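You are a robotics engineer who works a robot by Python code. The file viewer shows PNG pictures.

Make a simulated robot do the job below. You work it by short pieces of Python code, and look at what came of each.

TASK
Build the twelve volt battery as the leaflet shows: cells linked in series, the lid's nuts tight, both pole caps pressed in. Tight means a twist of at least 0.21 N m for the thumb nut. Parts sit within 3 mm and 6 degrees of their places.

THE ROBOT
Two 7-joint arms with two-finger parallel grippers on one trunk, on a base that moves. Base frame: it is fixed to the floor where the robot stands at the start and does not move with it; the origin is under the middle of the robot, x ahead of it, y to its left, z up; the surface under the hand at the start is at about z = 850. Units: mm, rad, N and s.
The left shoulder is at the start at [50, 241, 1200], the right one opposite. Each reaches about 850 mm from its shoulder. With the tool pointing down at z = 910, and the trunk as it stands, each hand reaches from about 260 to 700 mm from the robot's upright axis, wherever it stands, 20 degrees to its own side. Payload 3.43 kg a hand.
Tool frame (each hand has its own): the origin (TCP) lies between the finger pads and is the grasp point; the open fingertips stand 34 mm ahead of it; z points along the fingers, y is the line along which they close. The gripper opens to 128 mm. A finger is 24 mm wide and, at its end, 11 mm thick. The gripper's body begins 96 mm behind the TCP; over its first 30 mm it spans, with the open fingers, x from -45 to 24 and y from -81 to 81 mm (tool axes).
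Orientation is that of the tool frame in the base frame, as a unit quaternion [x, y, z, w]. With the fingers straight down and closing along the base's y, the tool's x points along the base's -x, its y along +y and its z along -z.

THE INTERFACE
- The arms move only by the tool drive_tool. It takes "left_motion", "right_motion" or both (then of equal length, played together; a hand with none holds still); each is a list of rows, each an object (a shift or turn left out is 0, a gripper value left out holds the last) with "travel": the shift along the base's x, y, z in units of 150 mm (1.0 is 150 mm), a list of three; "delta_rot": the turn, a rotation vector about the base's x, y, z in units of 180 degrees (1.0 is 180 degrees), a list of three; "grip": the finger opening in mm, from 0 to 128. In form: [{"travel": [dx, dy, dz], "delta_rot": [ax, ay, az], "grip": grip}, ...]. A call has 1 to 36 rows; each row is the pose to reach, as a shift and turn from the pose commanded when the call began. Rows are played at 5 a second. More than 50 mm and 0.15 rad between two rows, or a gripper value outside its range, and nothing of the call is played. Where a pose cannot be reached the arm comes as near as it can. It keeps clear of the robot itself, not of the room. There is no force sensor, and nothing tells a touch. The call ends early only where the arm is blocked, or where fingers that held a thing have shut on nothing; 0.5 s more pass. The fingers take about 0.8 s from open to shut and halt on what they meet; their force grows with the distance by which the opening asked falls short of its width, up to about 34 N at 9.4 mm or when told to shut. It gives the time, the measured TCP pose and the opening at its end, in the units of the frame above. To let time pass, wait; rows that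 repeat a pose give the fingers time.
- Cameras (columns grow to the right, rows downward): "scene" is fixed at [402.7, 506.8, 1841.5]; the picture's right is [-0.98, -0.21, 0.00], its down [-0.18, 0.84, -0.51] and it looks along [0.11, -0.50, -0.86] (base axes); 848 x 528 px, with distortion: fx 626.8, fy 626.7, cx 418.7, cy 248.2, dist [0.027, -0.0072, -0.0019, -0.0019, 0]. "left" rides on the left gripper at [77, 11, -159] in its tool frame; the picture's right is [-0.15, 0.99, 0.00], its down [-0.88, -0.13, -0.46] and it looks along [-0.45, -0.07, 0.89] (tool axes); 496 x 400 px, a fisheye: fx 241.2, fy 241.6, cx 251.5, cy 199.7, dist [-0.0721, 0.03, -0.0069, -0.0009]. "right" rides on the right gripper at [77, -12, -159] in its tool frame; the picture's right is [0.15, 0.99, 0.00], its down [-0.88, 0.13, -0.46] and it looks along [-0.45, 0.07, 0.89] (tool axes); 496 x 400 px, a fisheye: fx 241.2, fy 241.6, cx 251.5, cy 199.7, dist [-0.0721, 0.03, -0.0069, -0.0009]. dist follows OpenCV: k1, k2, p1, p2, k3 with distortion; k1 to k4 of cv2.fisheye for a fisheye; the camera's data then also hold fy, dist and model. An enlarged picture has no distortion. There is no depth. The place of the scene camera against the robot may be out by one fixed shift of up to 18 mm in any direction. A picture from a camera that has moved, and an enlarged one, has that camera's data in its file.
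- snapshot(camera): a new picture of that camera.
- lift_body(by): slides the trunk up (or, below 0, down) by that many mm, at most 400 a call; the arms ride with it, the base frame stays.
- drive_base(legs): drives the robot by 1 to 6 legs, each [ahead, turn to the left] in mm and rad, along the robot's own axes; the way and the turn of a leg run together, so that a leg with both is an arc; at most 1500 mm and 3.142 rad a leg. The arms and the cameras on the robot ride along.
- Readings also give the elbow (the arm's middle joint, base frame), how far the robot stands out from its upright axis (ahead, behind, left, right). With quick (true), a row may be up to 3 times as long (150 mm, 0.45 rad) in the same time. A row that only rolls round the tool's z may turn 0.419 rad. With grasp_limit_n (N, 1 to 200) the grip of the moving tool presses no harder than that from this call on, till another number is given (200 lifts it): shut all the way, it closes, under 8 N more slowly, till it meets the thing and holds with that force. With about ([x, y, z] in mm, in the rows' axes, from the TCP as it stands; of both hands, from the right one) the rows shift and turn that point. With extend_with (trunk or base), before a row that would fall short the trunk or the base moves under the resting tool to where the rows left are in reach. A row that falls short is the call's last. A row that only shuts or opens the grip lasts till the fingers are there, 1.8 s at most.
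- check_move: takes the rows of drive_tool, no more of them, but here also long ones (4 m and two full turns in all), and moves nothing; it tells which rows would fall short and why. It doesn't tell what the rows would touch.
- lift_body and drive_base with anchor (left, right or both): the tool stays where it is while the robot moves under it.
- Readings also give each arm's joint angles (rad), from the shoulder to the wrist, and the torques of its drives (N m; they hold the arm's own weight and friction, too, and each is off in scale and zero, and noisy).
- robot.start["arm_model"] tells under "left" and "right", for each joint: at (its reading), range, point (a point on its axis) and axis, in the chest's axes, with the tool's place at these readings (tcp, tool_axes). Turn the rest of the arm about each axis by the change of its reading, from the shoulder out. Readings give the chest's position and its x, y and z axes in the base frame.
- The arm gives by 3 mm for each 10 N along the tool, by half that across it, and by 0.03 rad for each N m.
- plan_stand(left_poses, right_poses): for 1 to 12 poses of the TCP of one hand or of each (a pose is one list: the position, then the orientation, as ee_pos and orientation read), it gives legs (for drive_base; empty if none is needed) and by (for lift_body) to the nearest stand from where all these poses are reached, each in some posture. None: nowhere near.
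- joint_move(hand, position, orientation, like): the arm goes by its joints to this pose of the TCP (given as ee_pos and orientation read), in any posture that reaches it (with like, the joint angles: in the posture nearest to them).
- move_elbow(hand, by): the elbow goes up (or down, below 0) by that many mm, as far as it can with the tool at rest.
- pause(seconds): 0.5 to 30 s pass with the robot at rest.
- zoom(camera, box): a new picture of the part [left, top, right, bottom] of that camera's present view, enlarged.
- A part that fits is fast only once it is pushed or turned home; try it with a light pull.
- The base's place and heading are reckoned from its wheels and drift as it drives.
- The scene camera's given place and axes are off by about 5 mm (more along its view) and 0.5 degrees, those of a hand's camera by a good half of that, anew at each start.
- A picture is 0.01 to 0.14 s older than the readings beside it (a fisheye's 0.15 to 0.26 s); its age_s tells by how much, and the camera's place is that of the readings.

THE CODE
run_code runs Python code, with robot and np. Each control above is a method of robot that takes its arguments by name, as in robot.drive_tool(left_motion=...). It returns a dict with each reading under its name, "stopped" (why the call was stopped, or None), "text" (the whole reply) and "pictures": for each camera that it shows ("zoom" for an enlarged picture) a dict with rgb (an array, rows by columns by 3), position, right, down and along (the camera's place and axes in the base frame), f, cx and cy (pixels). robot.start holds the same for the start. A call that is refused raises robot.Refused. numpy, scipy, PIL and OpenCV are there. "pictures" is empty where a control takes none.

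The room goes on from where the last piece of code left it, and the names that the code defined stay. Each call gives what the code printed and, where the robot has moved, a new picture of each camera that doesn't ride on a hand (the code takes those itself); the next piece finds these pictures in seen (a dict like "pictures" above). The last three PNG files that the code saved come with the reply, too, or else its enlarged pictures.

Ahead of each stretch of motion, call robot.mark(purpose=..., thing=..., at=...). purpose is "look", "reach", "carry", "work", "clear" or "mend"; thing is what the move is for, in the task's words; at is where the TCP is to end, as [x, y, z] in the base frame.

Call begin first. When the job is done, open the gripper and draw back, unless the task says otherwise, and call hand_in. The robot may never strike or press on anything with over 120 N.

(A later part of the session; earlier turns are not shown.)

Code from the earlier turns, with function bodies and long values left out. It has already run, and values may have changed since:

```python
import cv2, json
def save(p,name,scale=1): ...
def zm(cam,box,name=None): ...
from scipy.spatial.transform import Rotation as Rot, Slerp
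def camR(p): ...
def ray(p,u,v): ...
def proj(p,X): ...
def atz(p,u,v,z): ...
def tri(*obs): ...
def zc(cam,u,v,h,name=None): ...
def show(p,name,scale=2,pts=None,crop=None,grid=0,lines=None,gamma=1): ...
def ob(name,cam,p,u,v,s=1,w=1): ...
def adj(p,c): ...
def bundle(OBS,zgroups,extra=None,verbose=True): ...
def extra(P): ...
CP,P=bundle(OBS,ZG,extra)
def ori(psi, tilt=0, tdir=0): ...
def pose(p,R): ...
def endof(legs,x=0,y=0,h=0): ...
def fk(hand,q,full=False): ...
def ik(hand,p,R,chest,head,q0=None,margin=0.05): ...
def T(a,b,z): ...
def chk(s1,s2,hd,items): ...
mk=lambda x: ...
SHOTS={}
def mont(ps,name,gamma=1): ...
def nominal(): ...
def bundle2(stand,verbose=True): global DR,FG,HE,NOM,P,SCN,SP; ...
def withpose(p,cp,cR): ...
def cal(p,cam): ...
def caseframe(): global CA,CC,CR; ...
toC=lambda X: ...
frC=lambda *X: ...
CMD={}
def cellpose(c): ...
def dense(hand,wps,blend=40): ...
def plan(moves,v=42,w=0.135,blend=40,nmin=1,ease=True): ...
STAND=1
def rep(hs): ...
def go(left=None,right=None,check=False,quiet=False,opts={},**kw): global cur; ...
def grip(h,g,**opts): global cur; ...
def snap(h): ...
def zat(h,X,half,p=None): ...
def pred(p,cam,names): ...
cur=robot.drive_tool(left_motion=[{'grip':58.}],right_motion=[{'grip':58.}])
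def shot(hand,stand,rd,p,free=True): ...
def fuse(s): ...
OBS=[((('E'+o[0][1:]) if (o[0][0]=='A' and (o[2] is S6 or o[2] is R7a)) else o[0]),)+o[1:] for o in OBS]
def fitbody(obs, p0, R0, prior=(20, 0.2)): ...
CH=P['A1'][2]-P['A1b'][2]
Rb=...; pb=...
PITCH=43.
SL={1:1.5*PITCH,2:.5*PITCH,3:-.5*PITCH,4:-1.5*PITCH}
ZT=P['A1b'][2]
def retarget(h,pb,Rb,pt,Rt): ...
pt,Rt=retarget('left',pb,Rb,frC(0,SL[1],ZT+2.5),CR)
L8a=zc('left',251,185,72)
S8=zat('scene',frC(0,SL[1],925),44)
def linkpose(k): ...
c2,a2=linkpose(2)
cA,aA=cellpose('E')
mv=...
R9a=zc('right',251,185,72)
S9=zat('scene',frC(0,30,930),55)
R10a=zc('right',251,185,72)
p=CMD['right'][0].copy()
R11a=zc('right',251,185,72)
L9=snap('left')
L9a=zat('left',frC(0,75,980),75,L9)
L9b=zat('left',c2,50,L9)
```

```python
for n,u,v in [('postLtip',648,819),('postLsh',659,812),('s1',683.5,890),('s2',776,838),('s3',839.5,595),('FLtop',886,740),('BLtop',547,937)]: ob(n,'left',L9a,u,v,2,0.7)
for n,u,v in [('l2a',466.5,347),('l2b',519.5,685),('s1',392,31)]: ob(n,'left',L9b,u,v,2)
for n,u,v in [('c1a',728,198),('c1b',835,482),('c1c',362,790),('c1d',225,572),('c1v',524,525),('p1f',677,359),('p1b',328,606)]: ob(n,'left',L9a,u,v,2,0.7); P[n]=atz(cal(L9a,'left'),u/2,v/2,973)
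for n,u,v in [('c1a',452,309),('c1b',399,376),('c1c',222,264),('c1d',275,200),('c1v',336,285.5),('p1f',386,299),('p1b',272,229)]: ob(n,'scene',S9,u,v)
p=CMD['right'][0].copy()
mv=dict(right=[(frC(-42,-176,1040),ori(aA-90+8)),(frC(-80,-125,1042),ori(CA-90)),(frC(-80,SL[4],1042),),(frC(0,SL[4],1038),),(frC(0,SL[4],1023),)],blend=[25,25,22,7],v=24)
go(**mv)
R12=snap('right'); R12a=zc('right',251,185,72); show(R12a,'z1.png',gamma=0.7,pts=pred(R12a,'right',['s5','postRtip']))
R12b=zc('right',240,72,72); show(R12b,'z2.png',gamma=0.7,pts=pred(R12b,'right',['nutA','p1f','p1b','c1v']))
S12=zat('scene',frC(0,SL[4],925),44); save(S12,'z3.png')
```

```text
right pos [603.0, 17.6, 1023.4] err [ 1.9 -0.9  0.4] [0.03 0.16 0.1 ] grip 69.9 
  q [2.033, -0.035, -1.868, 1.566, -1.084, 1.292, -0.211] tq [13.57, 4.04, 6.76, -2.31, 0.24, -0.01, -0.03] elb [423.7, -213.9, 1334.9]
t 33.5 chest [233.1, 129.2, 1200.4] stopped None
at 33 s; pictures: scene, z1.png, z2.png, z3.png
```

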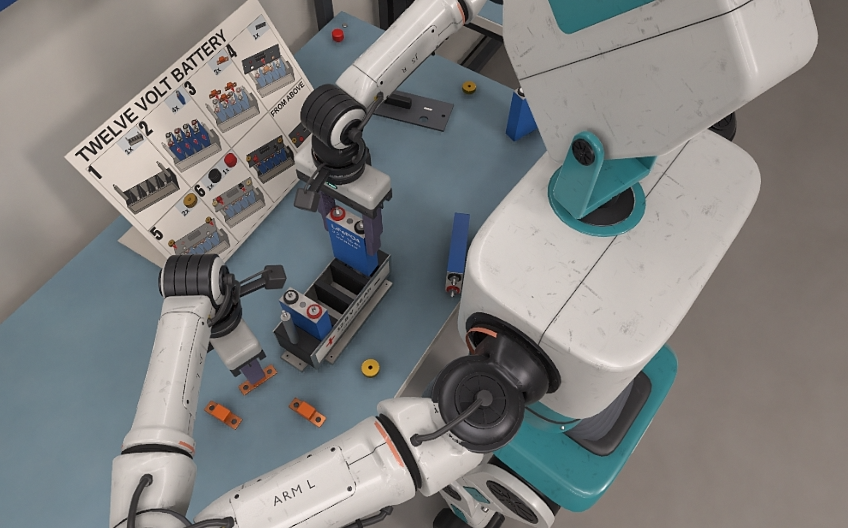

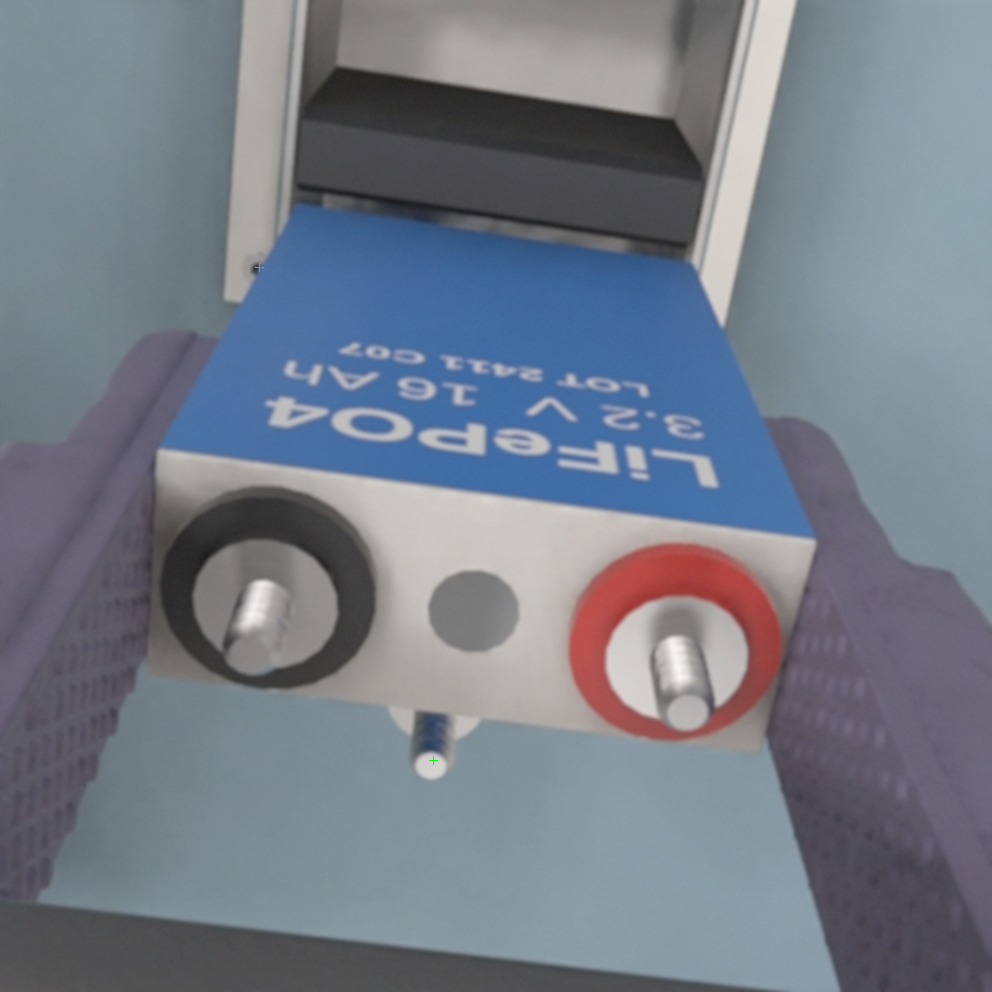

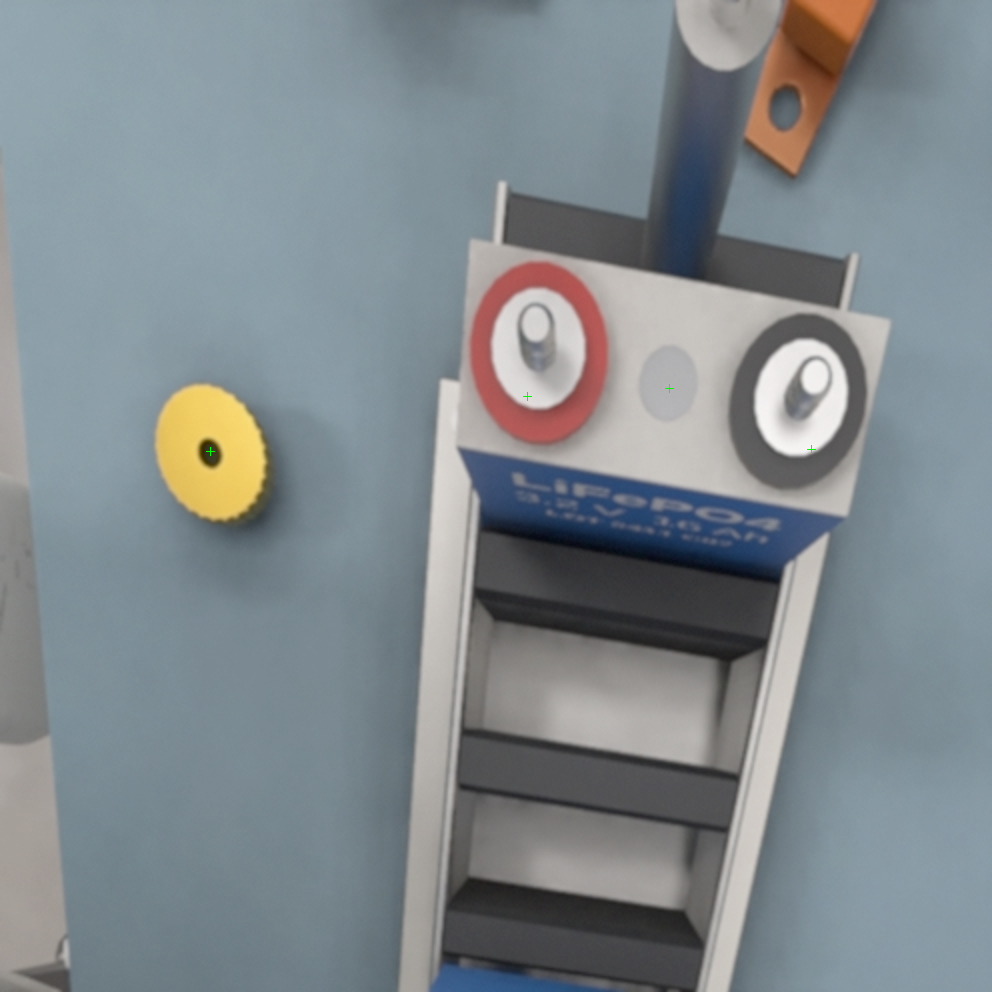

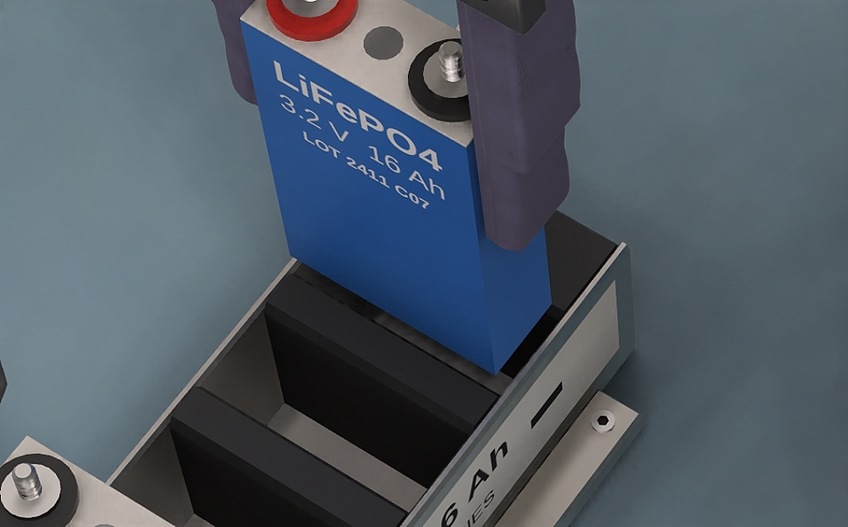

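```python
for n,u,v in [('postRtip',431,764),('s5',257,269)]: ob(n,'right',R12a,u,v,2,0.7)
for n,u,v in [('nutA',210,453),('FLtop',499,182),('BLtop',859,254),('l2a',785.5,107),('c1b',469,238),('c1a',457,446),('c1c',891,320),('c1d',847,516),('c1v',668,383),('p1f',535.5,324),('p1b',815,377)]: ob(n,'right',R12b,u,v,2,0.7)
def refit(verbose=True):
    global ZT
    used={(o[1],)+tuple(np.round(o[2]['position'],1)) for o in OBS}
    un={k:SHOTS.pop(k) for k in list(SHOTS) if k not in used}
    bundle2(STAND,verbose); SHOTS.update(un); caseframe(); ZT=P['A1b'][2]; print('case',CC,CA,'table',ZT)
refit()
for k in ('c1a','c1b','c1c','c1d','c1v','p1f','p1b','postLsh','postLtip'): print(k,toC(P[k]).round(1))
a=cal(R12a,'right'); s=cal(S12,'scene')
pb,Rb=fitbody([(a,158,448,2,[-35,13.5,CH]),(a,816,540,2,[35,13.5,CH]),(a,148,674,2,[-35,-13.5,CH]),(a,761,752,2,[35,-13.5,CH]),(a,299,204,2,[-35,13.5,0]),(a,693,264,2,[35,13.5,0]),(a,473.5,611,2,[0,0,CH]),
   (s,495,376,1,[-35,13.5,0]),(s,552,303,1,[-35,-13.5,0]),(s,289,254,1,[35,13.5,0]),(s,383.5,42,1,[0,0,CH]),(s,240,18,1,[35,13.5,CH]),(s,467,148,1,[-35,13.5,CH])],frC(0,SL[4],915),CR)
print(toC(pb),(CR.inv()*Rb).as_rotvec(degrees=True),'top',toC(pb+Rb.apply([0,0,CH])),'cmd',toC(CMD['right'][0]))
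```

```text
cost 130.2 [('FLbot', 'left', 0, 1.9), ('Dblk', 'left', 2, 1.8), ('FLtop', 'left', 2, 1.7), ('Dred', 'scene', 13, 1.7), ('B1', 'left', 0, 1.7), ('lid_c4', 'scene', 13, 1.6)] [0.5 0.5 0.6 0.5 1.2 0.7 0.8 0.4]
he [[ 2.409  1.839 -6.022  0.013 -0.056 -0.125]
 [-1.316  3.453 -0.609  0.287 -0.12  -0.08 ]] 
sd [[0.286 0.248 0.815 0.046 0.049 0.05 ]
 [0.278 0.228 0.814 0.045 0.045 0.048]] 
scene [  0.711   3.686 -17.599   0.191   0.45   -0.104] fg [0.135 1.042 0.456] dr [-2.796  4.993 -0.03   0.    -0.     0.   ]
[[-0.667  0.532  0.722  0.045  0.017  0.04 ]
 [ 0.633  0.886 -0.332  0.021 -0.037  0.117]
 [ 0.188  0.742 -0.317 -0.051 -0.047 -0.04 ]
 [ 0.266  0.09  -0.215  0.013  0.002  0.039]]
case [625.748  77.906   0.   ] -22.534514885995236 table 850.7629401077315
c1a [-34.3  51.5 971.7]
c1b [-34.5  78.6 971.6]
c1c [ 35.6  78.8 971.9]
c1d [ 35.6  51.8 972. ]
c1v [  0.5  65.1 972.6]
p1f [-21.5  65.  988. ]
p1b [ 22.6  65.1 988.3]
postLsh [ -0.  100.  994.4]
postLtip [   0.   100.2 1011.3]
fit mm [0.13 0.09 0.14 0.17 0.19 0.37 0.3  0.41 0.14 0.35 0.45 0.08 0.41]
[  0.999 -63.608 917.377] [0.169 0.075 0.035] top [   1.154  -63.955 1035.279] cmd [  -0.008  -64.325 1023.   ]
at 33 s; pictures: none, as the robot has not moved
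```

```python
def insert(h,pb,Rb,k):
    pt,Rt=retarget(h,pb,Rb,frC(0,SL[k],ZT+3),CR)
    z0=zc(h,251,185,72)
    go(**{h:[(pt+[0,0,61],Rt),(pt+[0,0,48],)]},v=5,blend=2)
    z1=zc(h,251,185,72)
    sh=cv2.phaseCorrelate(*[cv2.cvtColor(z['rgb'][255:335,110:370],cv2.COLOR_RGB2GRAY).astype(np.float32) for z in (z0,z1)])[0]
    dz=cur[h+'_ee_pos'][2]-CMD[h][0][2]; print('shift',sh,'dz',dz)
    if dz>2.2 or np.hypot(*sh)>1.5:
        mont([z0,z1],'z1.png'); return False
    go(**{h:[(pt,)]},v=16); return True
if insert('right',pb,Rb,4):
    robot.mark(purpose='clear',thing='cell',at=(CMD['right'][0]+[0,0,105]).tolist())
    grip('right',84)
    S13=zat('scene',frC(0,SL[4],945),44); save(S13,'z2.png')
S13b=zc('scene',452,254,46); show(S13b,'z3.png',1.5)
```

```text
right pos [600.9, 18.1, 1006.6] err [ 1.1 -0.3 -0.8] [-0.07 -0.03  0.13] grip 69.9 
  q [2.014, -0.044, -1.89, 1.581, -1.11, 1.264, -0.194] tq [13.05, 3.27, 6.42, -2.21, 0.11, -0.03, -0.03] elb [425.4, -213.2, 1327.1]
t 34.6 chest [233.1, 129.1, 1200.4] stopped None
shift (0.03252397800221729, 0.04351176896272335) dz -0.7859772174987256
right pos [600.4, 17.8, 960.1] err [ 0.6 -0.6  0.7] [-0.07 -0.03  0.13] grip 69.9 
  q [1.937, -0.068, -1.958, 1.593, -1.185, 1.182, -0.161] tq [12.73, 2.67, 6.0, -0.79, 0.49, 0.09, -0.09] elb [436.7, -210.7, 1303.1]
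t 36.0 chest [233.1, 129.1, 1200.4] stopped None
right pos [600.1, 16.5, 958.9] err [ 0.3 -1.9 -0.5] [-0.07 -0.03  0.13] grip 83.9 
  q [1.937, -0.066, -1.96, 1.599, -1.187, 1.178, -0.157] tq [12.27, 1.87, 5.17, -1.36, 0.15, -0.05, -0.04] elb [436.6, -213.4, 1302.1]
t 36.8 chest [232.8, 129.3, 1200.4] stopped None
at 37 s; pictures: scene, z2.png, z3.png
```

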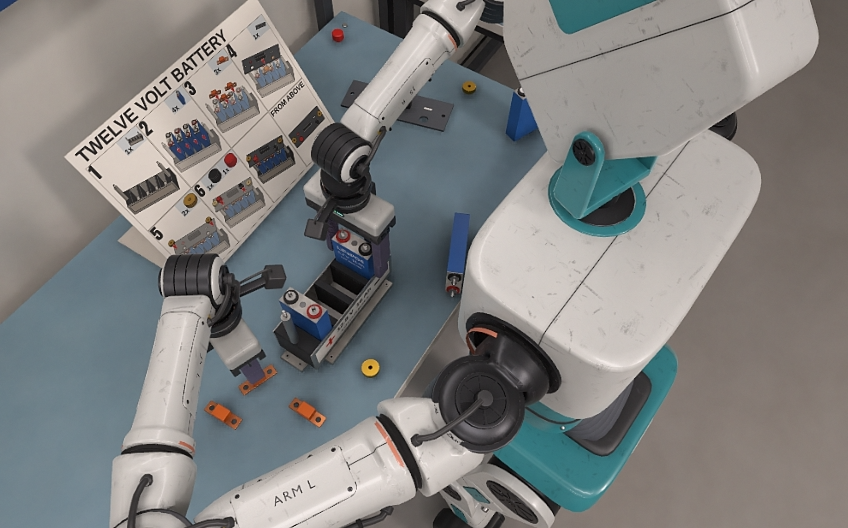

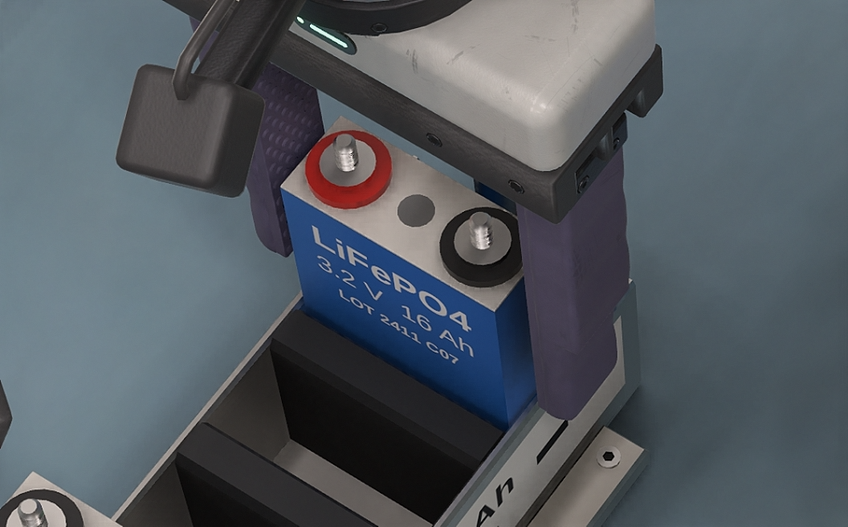

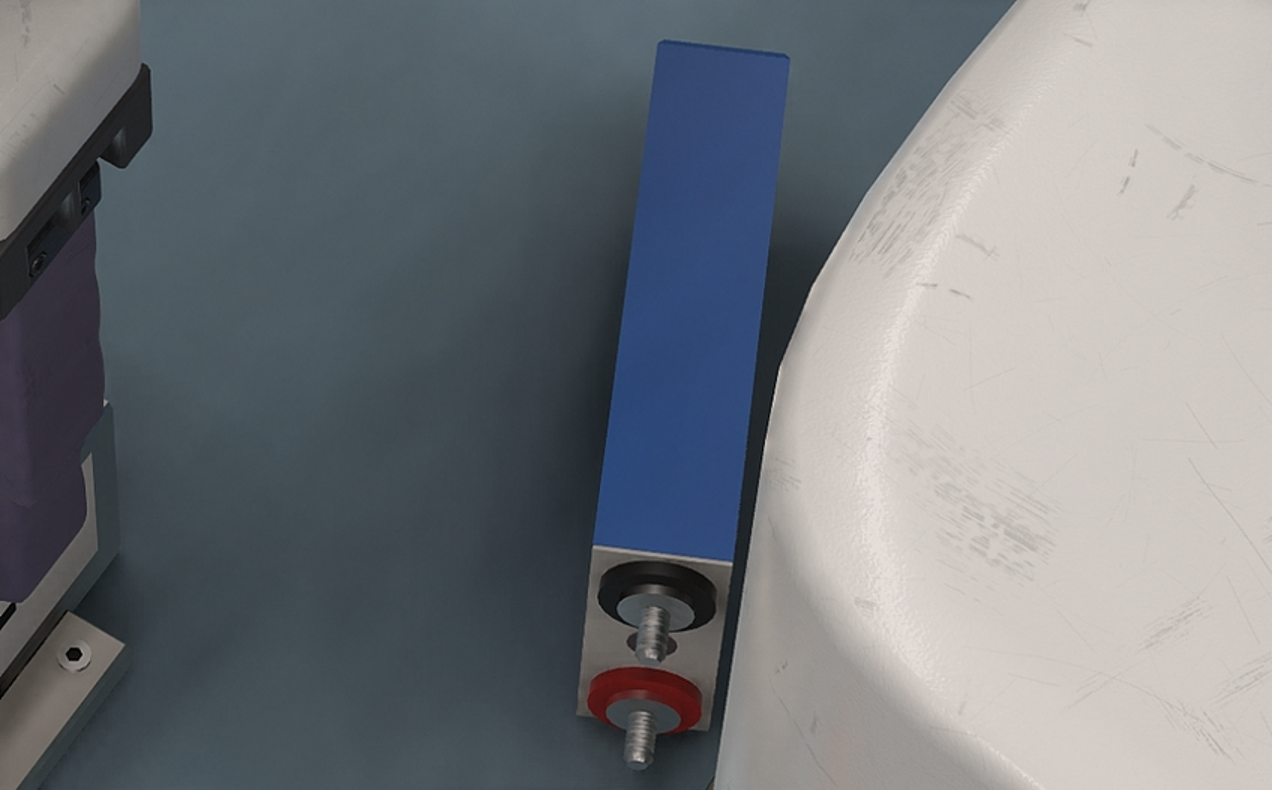

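```python
s=cal(S13b,'scene')
Rl=Rot.from_matrix(np.array([[0,0,-1],np.cross([np.cos(1.616),np.sin(1.616),0],[0,0,-1]),[np.cos(1.616),np.sin(1.616),0]]).T)
print(Rl.apply([0,1,0]))
pl,Rl=fitbody([(s,657,41,1.5,[-35,-13.5,0]),(s,790,55,1.5,[-35,13.5,0]),(s,733,562,1.5,[-35,13.5,CH]),(s,593,545,1.5,[-35,-13.5,CH]),(s,577,714,1.5,[35,-13.5,CH]),(s,709,730,1.5,[35,13.5,CH])],np.array([443,-104,ZT+35]),Rl,prior=(np.array([20,20,0.1]),np.array([0.001,0.001,0.2])))
print(pl,Rl.apply([0,0,1])); aL=np.degrees(np.arctan2(*Rl.apply([0,0,1])[1::-1])); print(aL)
def rowsof(h,poses):
    p0,R0_,g=CMD[h]
    return [{'travel':((np.array(p)-p0)/150).tolist(),'delta_rot':((R*R0_.inv()).as_rotvec()/np.pi).tolist()} for p,R in poses]
p=CMD['right'][0]
for th,(a,b,d) in [(0,(610,70,13)),(10,(610,70,13)),(15,(610,70,13)),(10,(600,70,35)),(10,(580,90,55))]:
    pg=pl+Rl.apply([-10,0,75]); Rg=ori(aL-180,th,aL+180)
    Rs=Rot.from_euler('z',d,degrees=True); ps=T(a,b,ZT); Rp=Rs*Rl.inv()*Rg; pp=ps+Rs.apply([-10,0,75])
    seq=[(p+[0,0,105],CMD['right'][1]),(pg+[0,0,165],Rg),(pg,Rg),(pg+[15,-10,65],Rg),(pp+[0,0,40],Rp),(pp,Rp),(pp+[0,0,120],ori(d-180)),(pp+[0,0,110],ori(d-90))]
    print(th,a,b,d,robot.check_move(right_motion=rowsof('right',seq))['text'])
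    q=np.array(cur['right_joint angles']); prev=(p,CMD['right'][1])
    for pp_,R_ in seq:
        sl=Slerp([0,1],Rot.concatenate([prev[1],R_]))
        for f in np.linspace(0.1,1,10): q,e=ik('right',prev[0]+(pp_-prev[0])*f,sl(f),np.array(cur['chest position']),np.degrees(-0.493),q,0.02)
        print('   ',q.round(2),round(e,1),fk('right',q,True)[2][3].round()); prev=(pp_,R_)
```

```text
[-0.999 -0.045  0.   ]
fit mm [0.04 0.23 0.16 0.16 0.28 0.22]
[ 442.05  -104.878  885.772] [-0.047  0.999  0.001]
92.70708874692987
0 610 70 13 every row is in reach
    [ 2.09 -0.02 -1.81  1.54 -1.04  1.37 -0.22] 0.0 [ 321. -215.  149.]
    [ 2.17  0.36 -1.71  2.24 -1.07  1.31 -0.34] 0.0 [ 297. -333.  164.]
    [ 1.88  0.2  -2.08  2.27 -1.61  1.04 -0.11] 0.0 [ 346. -287.   84.]
    [ 2.    0.3  -1.94  2.25 -1.38  1.14 -0.27] 0.0 [ 328. -314.  118.]
    [-0.12  0.71 -0.51  2.17 -2.84  0.09  0.23] 0.0 [  39. -435. -243.]
    [-0.13  0.68 -0.55  2.05 -2.84 -0.03  0.18] 0.0 [  35. -429. -247.]
    [ 1.41  0.38 -1.11  1.7  -1.68  1.99  0.54] 0.0 [ 342. -340.  -38.]
    [ 1.43  0.4  -1.16  1.71 -1.66  1.93 -1.03] 0.0 [ 340. -346.  -34.]
10 610 70 13 every row is in reach
    [ 2.09 -0.02 -1.81  1.54 -1.04  1.37 -0.22] 0.0 [ 321. -215.  149.]
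    [ 2.23  0.21 -1.72  2.2  -1.07  1.39 -0.26] 0.0 [ 294. -288.  186.]
    [ 1.95  0.   -2.1   2.22 -1.55  1.11 -0.  ] 0.0 [ 341. -225.  107.]
    [ 2.07  0.12 -1.96  2.22 -1.36  1.21 -0.17] 0.0 [ 326. -260.  142.]
    [-0.02  0.78 -0.54  2.27 -2.84  0.36  0.34] 0.0 [  62. -452. -228.]
    [-0.07  0.74 -0.56  2.17 -2.84  0.25  0.27] 0.0 [  50. -442. -237.]
    [ 1.41  0.38 -1.11  1.7  -1.68  1.99  0.54] 0.0 [ 342. -340.  -38.]
    [ 1.43  0.4  -1.16  1.71 -1.66  1.93 -1.03] 0.0 [ 340. -346.  -34.]
15 610 70 13 every row is in reach
    [ 2.09 -0.02 -1.81  1.54 -1.04  1.37 -0.22] 0.0 [ 321. -215.  149.]
    [ 2.26  0.14 -1.73  2.18 -1.06  1.43 -0.23] 0.0 [ 291. -264.  194.]
    [ 1.99 -0.09 -2.11  2.19 -1.51  1.14  0.03] 0.0 [ 335. -195.  114.]
    [ 2.1   0.03 -1.97  2.19 -1.34  1.24 -0.13] 0.0 [ 322. -233.  151.]
    [ 0.08  0.84 -0.61  2.31 -2.84  0.49  0.43] 0.0 [  83. -464. -214.]
    [-0.01  0.78 -0.6   2.21 -2.84  0.39  0.33] 0.0 [  65. -451. -229.]
    [ 1.41  0.38 -1.11  1.7  -1.68  1.99  0.54] 0.0 [ 342. -340.  -38.]
    [ 1.43  0.4  -1.16  1.71 -1.66  1.93 -1.03] 0.0 [ 340. -346.  -34.]
10 600 70 35 every row is in reach
    [ 2.09 -0.02 -1.81  1.54 -1.04  1.37 -0.22] 0.0 [ 321. -215.  149.]
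    [ 2.23  0.21 -1.72  2.2  -1.07  1.39 -0.26] 0.0 [ 294. -288.  186.]
    [ 1.95  0.   -2.1   2.22 -1.55  1.11 -0.  ] 0.0 [ 341. -225.  107.]
    [ 2.07  0.12 -1.96  2.22 -1.36  1.21 -0.17] 0.0 [ 326. -260.  142.]
    [ 0.46  1.09 -0.96  2.06 -0.69  0.23 -1.52] 0.0 [ 130. -509. -135.]
    [ 0.33  1.01 -0.89  1.97 -0.67  0.29 -1.65] 0.0 [ 120. -495. -165.]
    [ 1.63  0.47 -1.39  1.74 -1.48  1.77  0.18] 0.0 [ 335. -364.   22.]
    [ 1.59  0.47 -1.37  1.74 -1.52  1.77 -1.39] 0.0 [ 335. -364.   10.]
10 580 90 55 every row is in reach
    [ 2.09 -0.02 -1.81  1.54 -1.04  1.37 -0.22] 0.0 [ 321. -215.  149.]
    [ 2.23  0.21 -1.72  2.2  -1.07  1.39 -0.26] 0.0 [ 294. -288.  186.]
    [ 1.95  0.   -2.1   2.22 -1.55  1.11 -0.  ] 0.0 [ 341. -225.  107.]
    [ 2.07  0.12 -1.96  2.22 -1.36  1.21 -0.17] 0.0 [ 326. -260.  142.]
    [ 0.9   1.06 -1.37  1.86 -0.34  0.61 -1.81] 0.0 [ 185. -501. -103.]
    [ 0.81  1.   -1.36  1.77 -0.32  0.64 -1.91] 0.0 [ 186. -492. -123.]
    [ 2.15  0.38 -2.01  1.78 -1.07  1.29 -0.24] 0.0 [ 301. -338.  155.]
    [ 1.99  0.43 -1.84  1.79 -1.22  1.41 -1.74] 0.0 [ 318. -352.  112.]
at 37 s; pictures: scene
```

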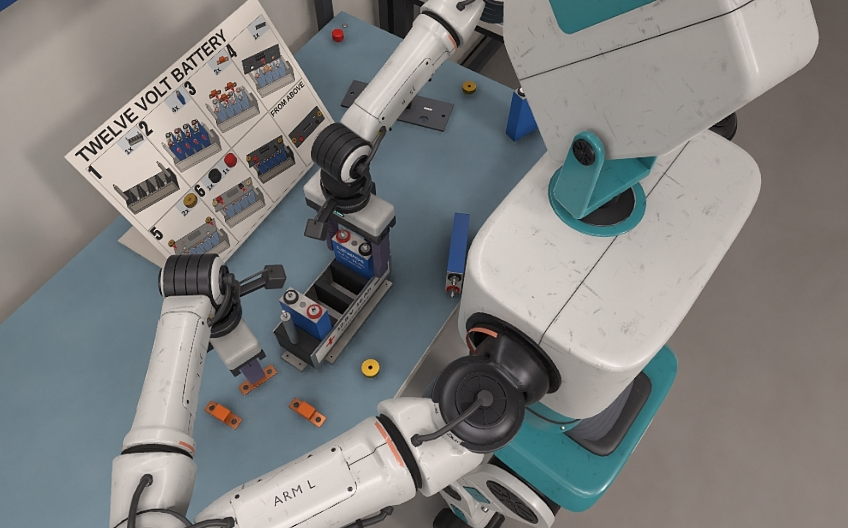

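```python
cC,aC=cellpose('C'); print(cC,aC)
p=CMD['right'][0].copy()
mv=dict(right=[(p+[0,0,70],None,84),(p+[0,0,125],None,92),([cC[0],cC[1],1065],ori(aC+90),92),([cC[0],cC[1],957],None,92)],blend=[0,25,35])
go(check=True,**mv)
robot.mark(purpose='reach',thing='cell',at=[float(cC[0]),float(cC[1]),957])
go(**mv)
R14=snap('right'); R14a=zc('right',251,185,72); show(R14a,'z1.png',pts=pred(R14a,'right',['C'+k for k in '1234v']))
S14=zat('scene',frC(0,0,965),52); show(S14,'z2.png',1.5)
show(R14,'z3.png')
```

```text
[ 352.1   -379.471  968.667] -133.89303648827263
19 rows: every row is in reach
right pos [352.6, -380.2, 955.3] err [ 0.5 -0.7 -1.7] [-0.11  0.04 -0.26] grip 92.2 
  q [1.888, 1.501, -1.93, 2.122, -1.576, 1.524, -2.246] tq [6.08, -3.58, 5.38, 0.57, 0.09, -0.08, -0.01] elb [54.3, -397.8, 1208.4]
t 41.1 chest [233.2, 128.3, 1199.6] stopped None
at 41 s; pictures: scene, z1.png, z2.png, z3.png
```

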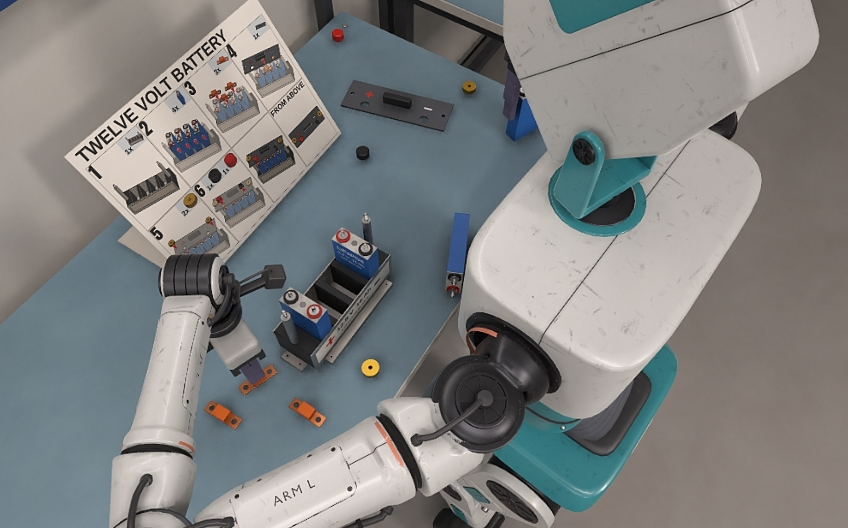

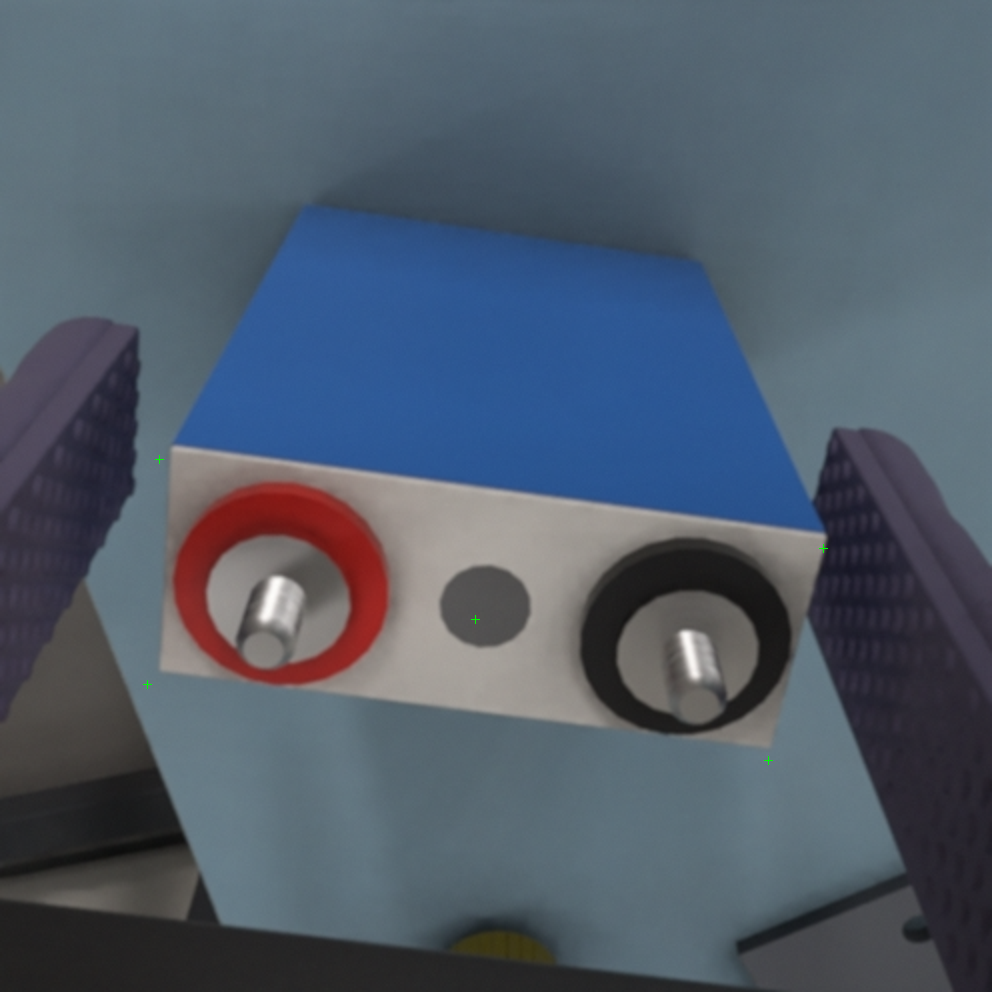

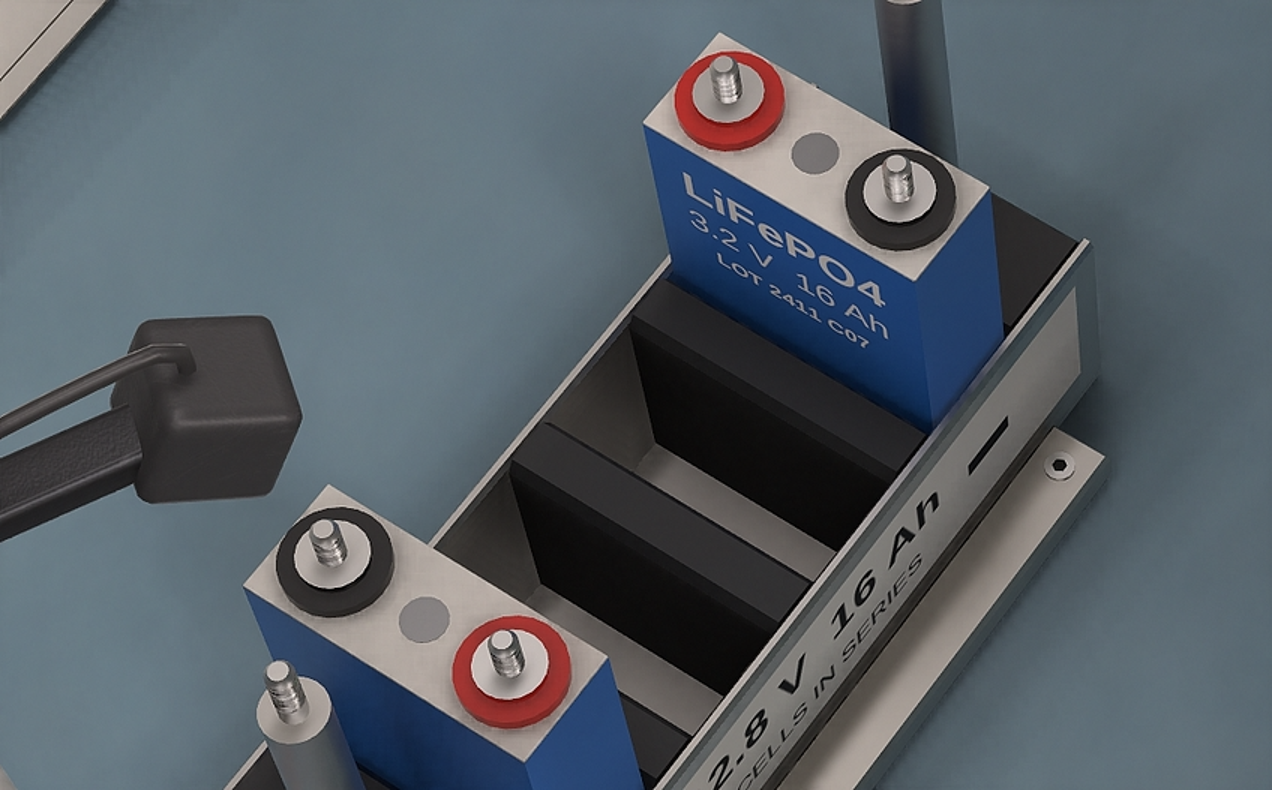

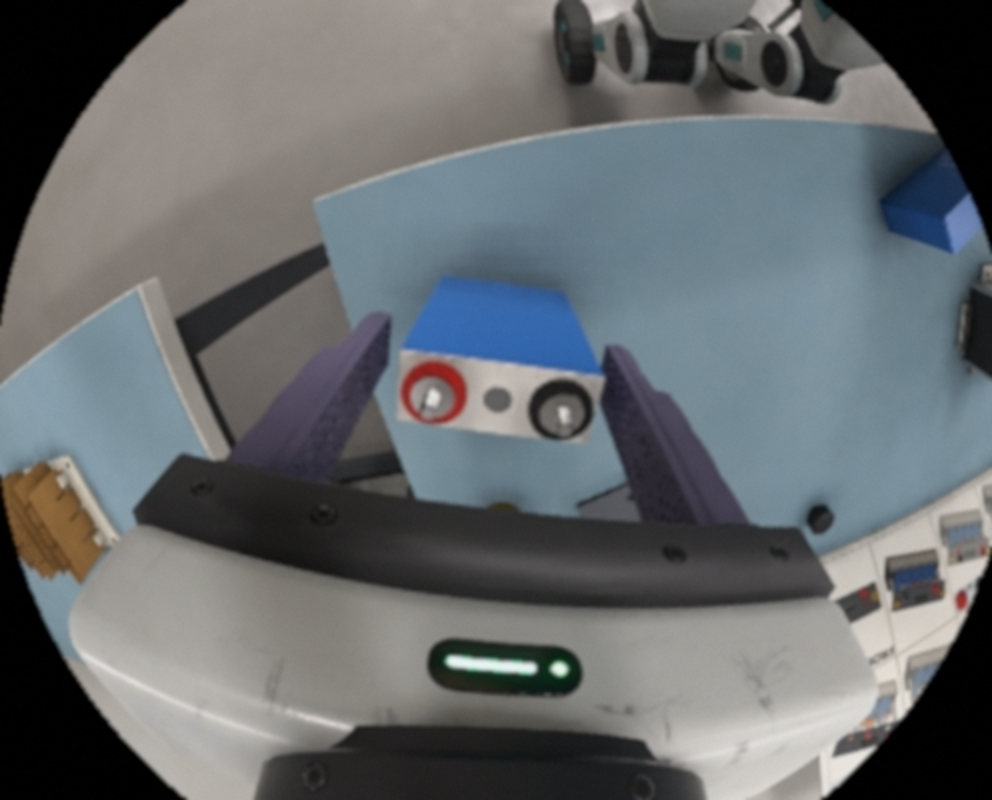

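```python
for n,u,v in [('C1',171,444),('C4',826,535),('C3',772,749),('C2',160,669),('Cv',485,606),('Cred',264,650),('Cblk',700,706),('C1b',307,204),('C4b',701,262)]: ob(n,'right',R14a,u,v,2,0.7)
grip('right',0)
R15a=zc('right',251,185,72)
p=CMD['right'][0].copy()
mv=dict(right=[(p+[0,0,85],),(frC(92,-130,1042),ori(CA-90)),(frC(92,SL[3],1042),),(frC(-0.7,SL[3]-0.7,1038),),(frC(-0.7,SL[3]-0.7,1023),)],blend=[50,45,25,7],v=28)
go(check=True,**mv)
robot.mark(purpose='carry',thing='cell',at=frC(0,SL[3],960).tolist())
go(**mv)
R16=snap('right'); R16a=zc('right',251,185,72); show(R16a,'z1.png',gamma=0.7,pts=pred(R16a,'right',['s5','postRtip']))
R16b=zc('right',240,72,72); show(R16b,'z2.png',gamma=0.7,pts=pred(R16b,'right',['nutA','p1f','p1b','c1v','postLtip']))
S16=zat('scene',frC(0,SL[3],935),44); save(S16,'z3.png')
```

```text
right pos [352.8, -380.5, 955.8] err [ 0.7 -1.  -1.2] [-0.15 -0.06 -0.31] grip 69.9 
  q [1.888, 1.499, -1.929, 2.122, -1.576, 1.525, -2.246] tq [6.29, -3.61, 5.48, 0.55, 0.09, 0.13, 0.06] elb [54.3, -397.8, 1208.4]
t 42.3 chest [233.3, 128.2, 1199.5] stopped None
27 rows: every row is in reach
right pos [617.5, 57.1, 1022.5] err [ 0.9 -0.6 -0.5] [ 0.19  0.13 -0.21] grip 69.9 
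  q [1.976, -0.155, -1.806, 1.433, -1.122, 1.351, -0.18] tq [12.91, 3.35, 6.72, -2.53, 0.16, -0.01, -0.1] elb [441.1, -180.6, 1315.9]
t 48.1 chest [233.7, 128.2, 1199.2] stopped None
at 48 s; pictures: scene, z1.png, z2.png, z3.png
```

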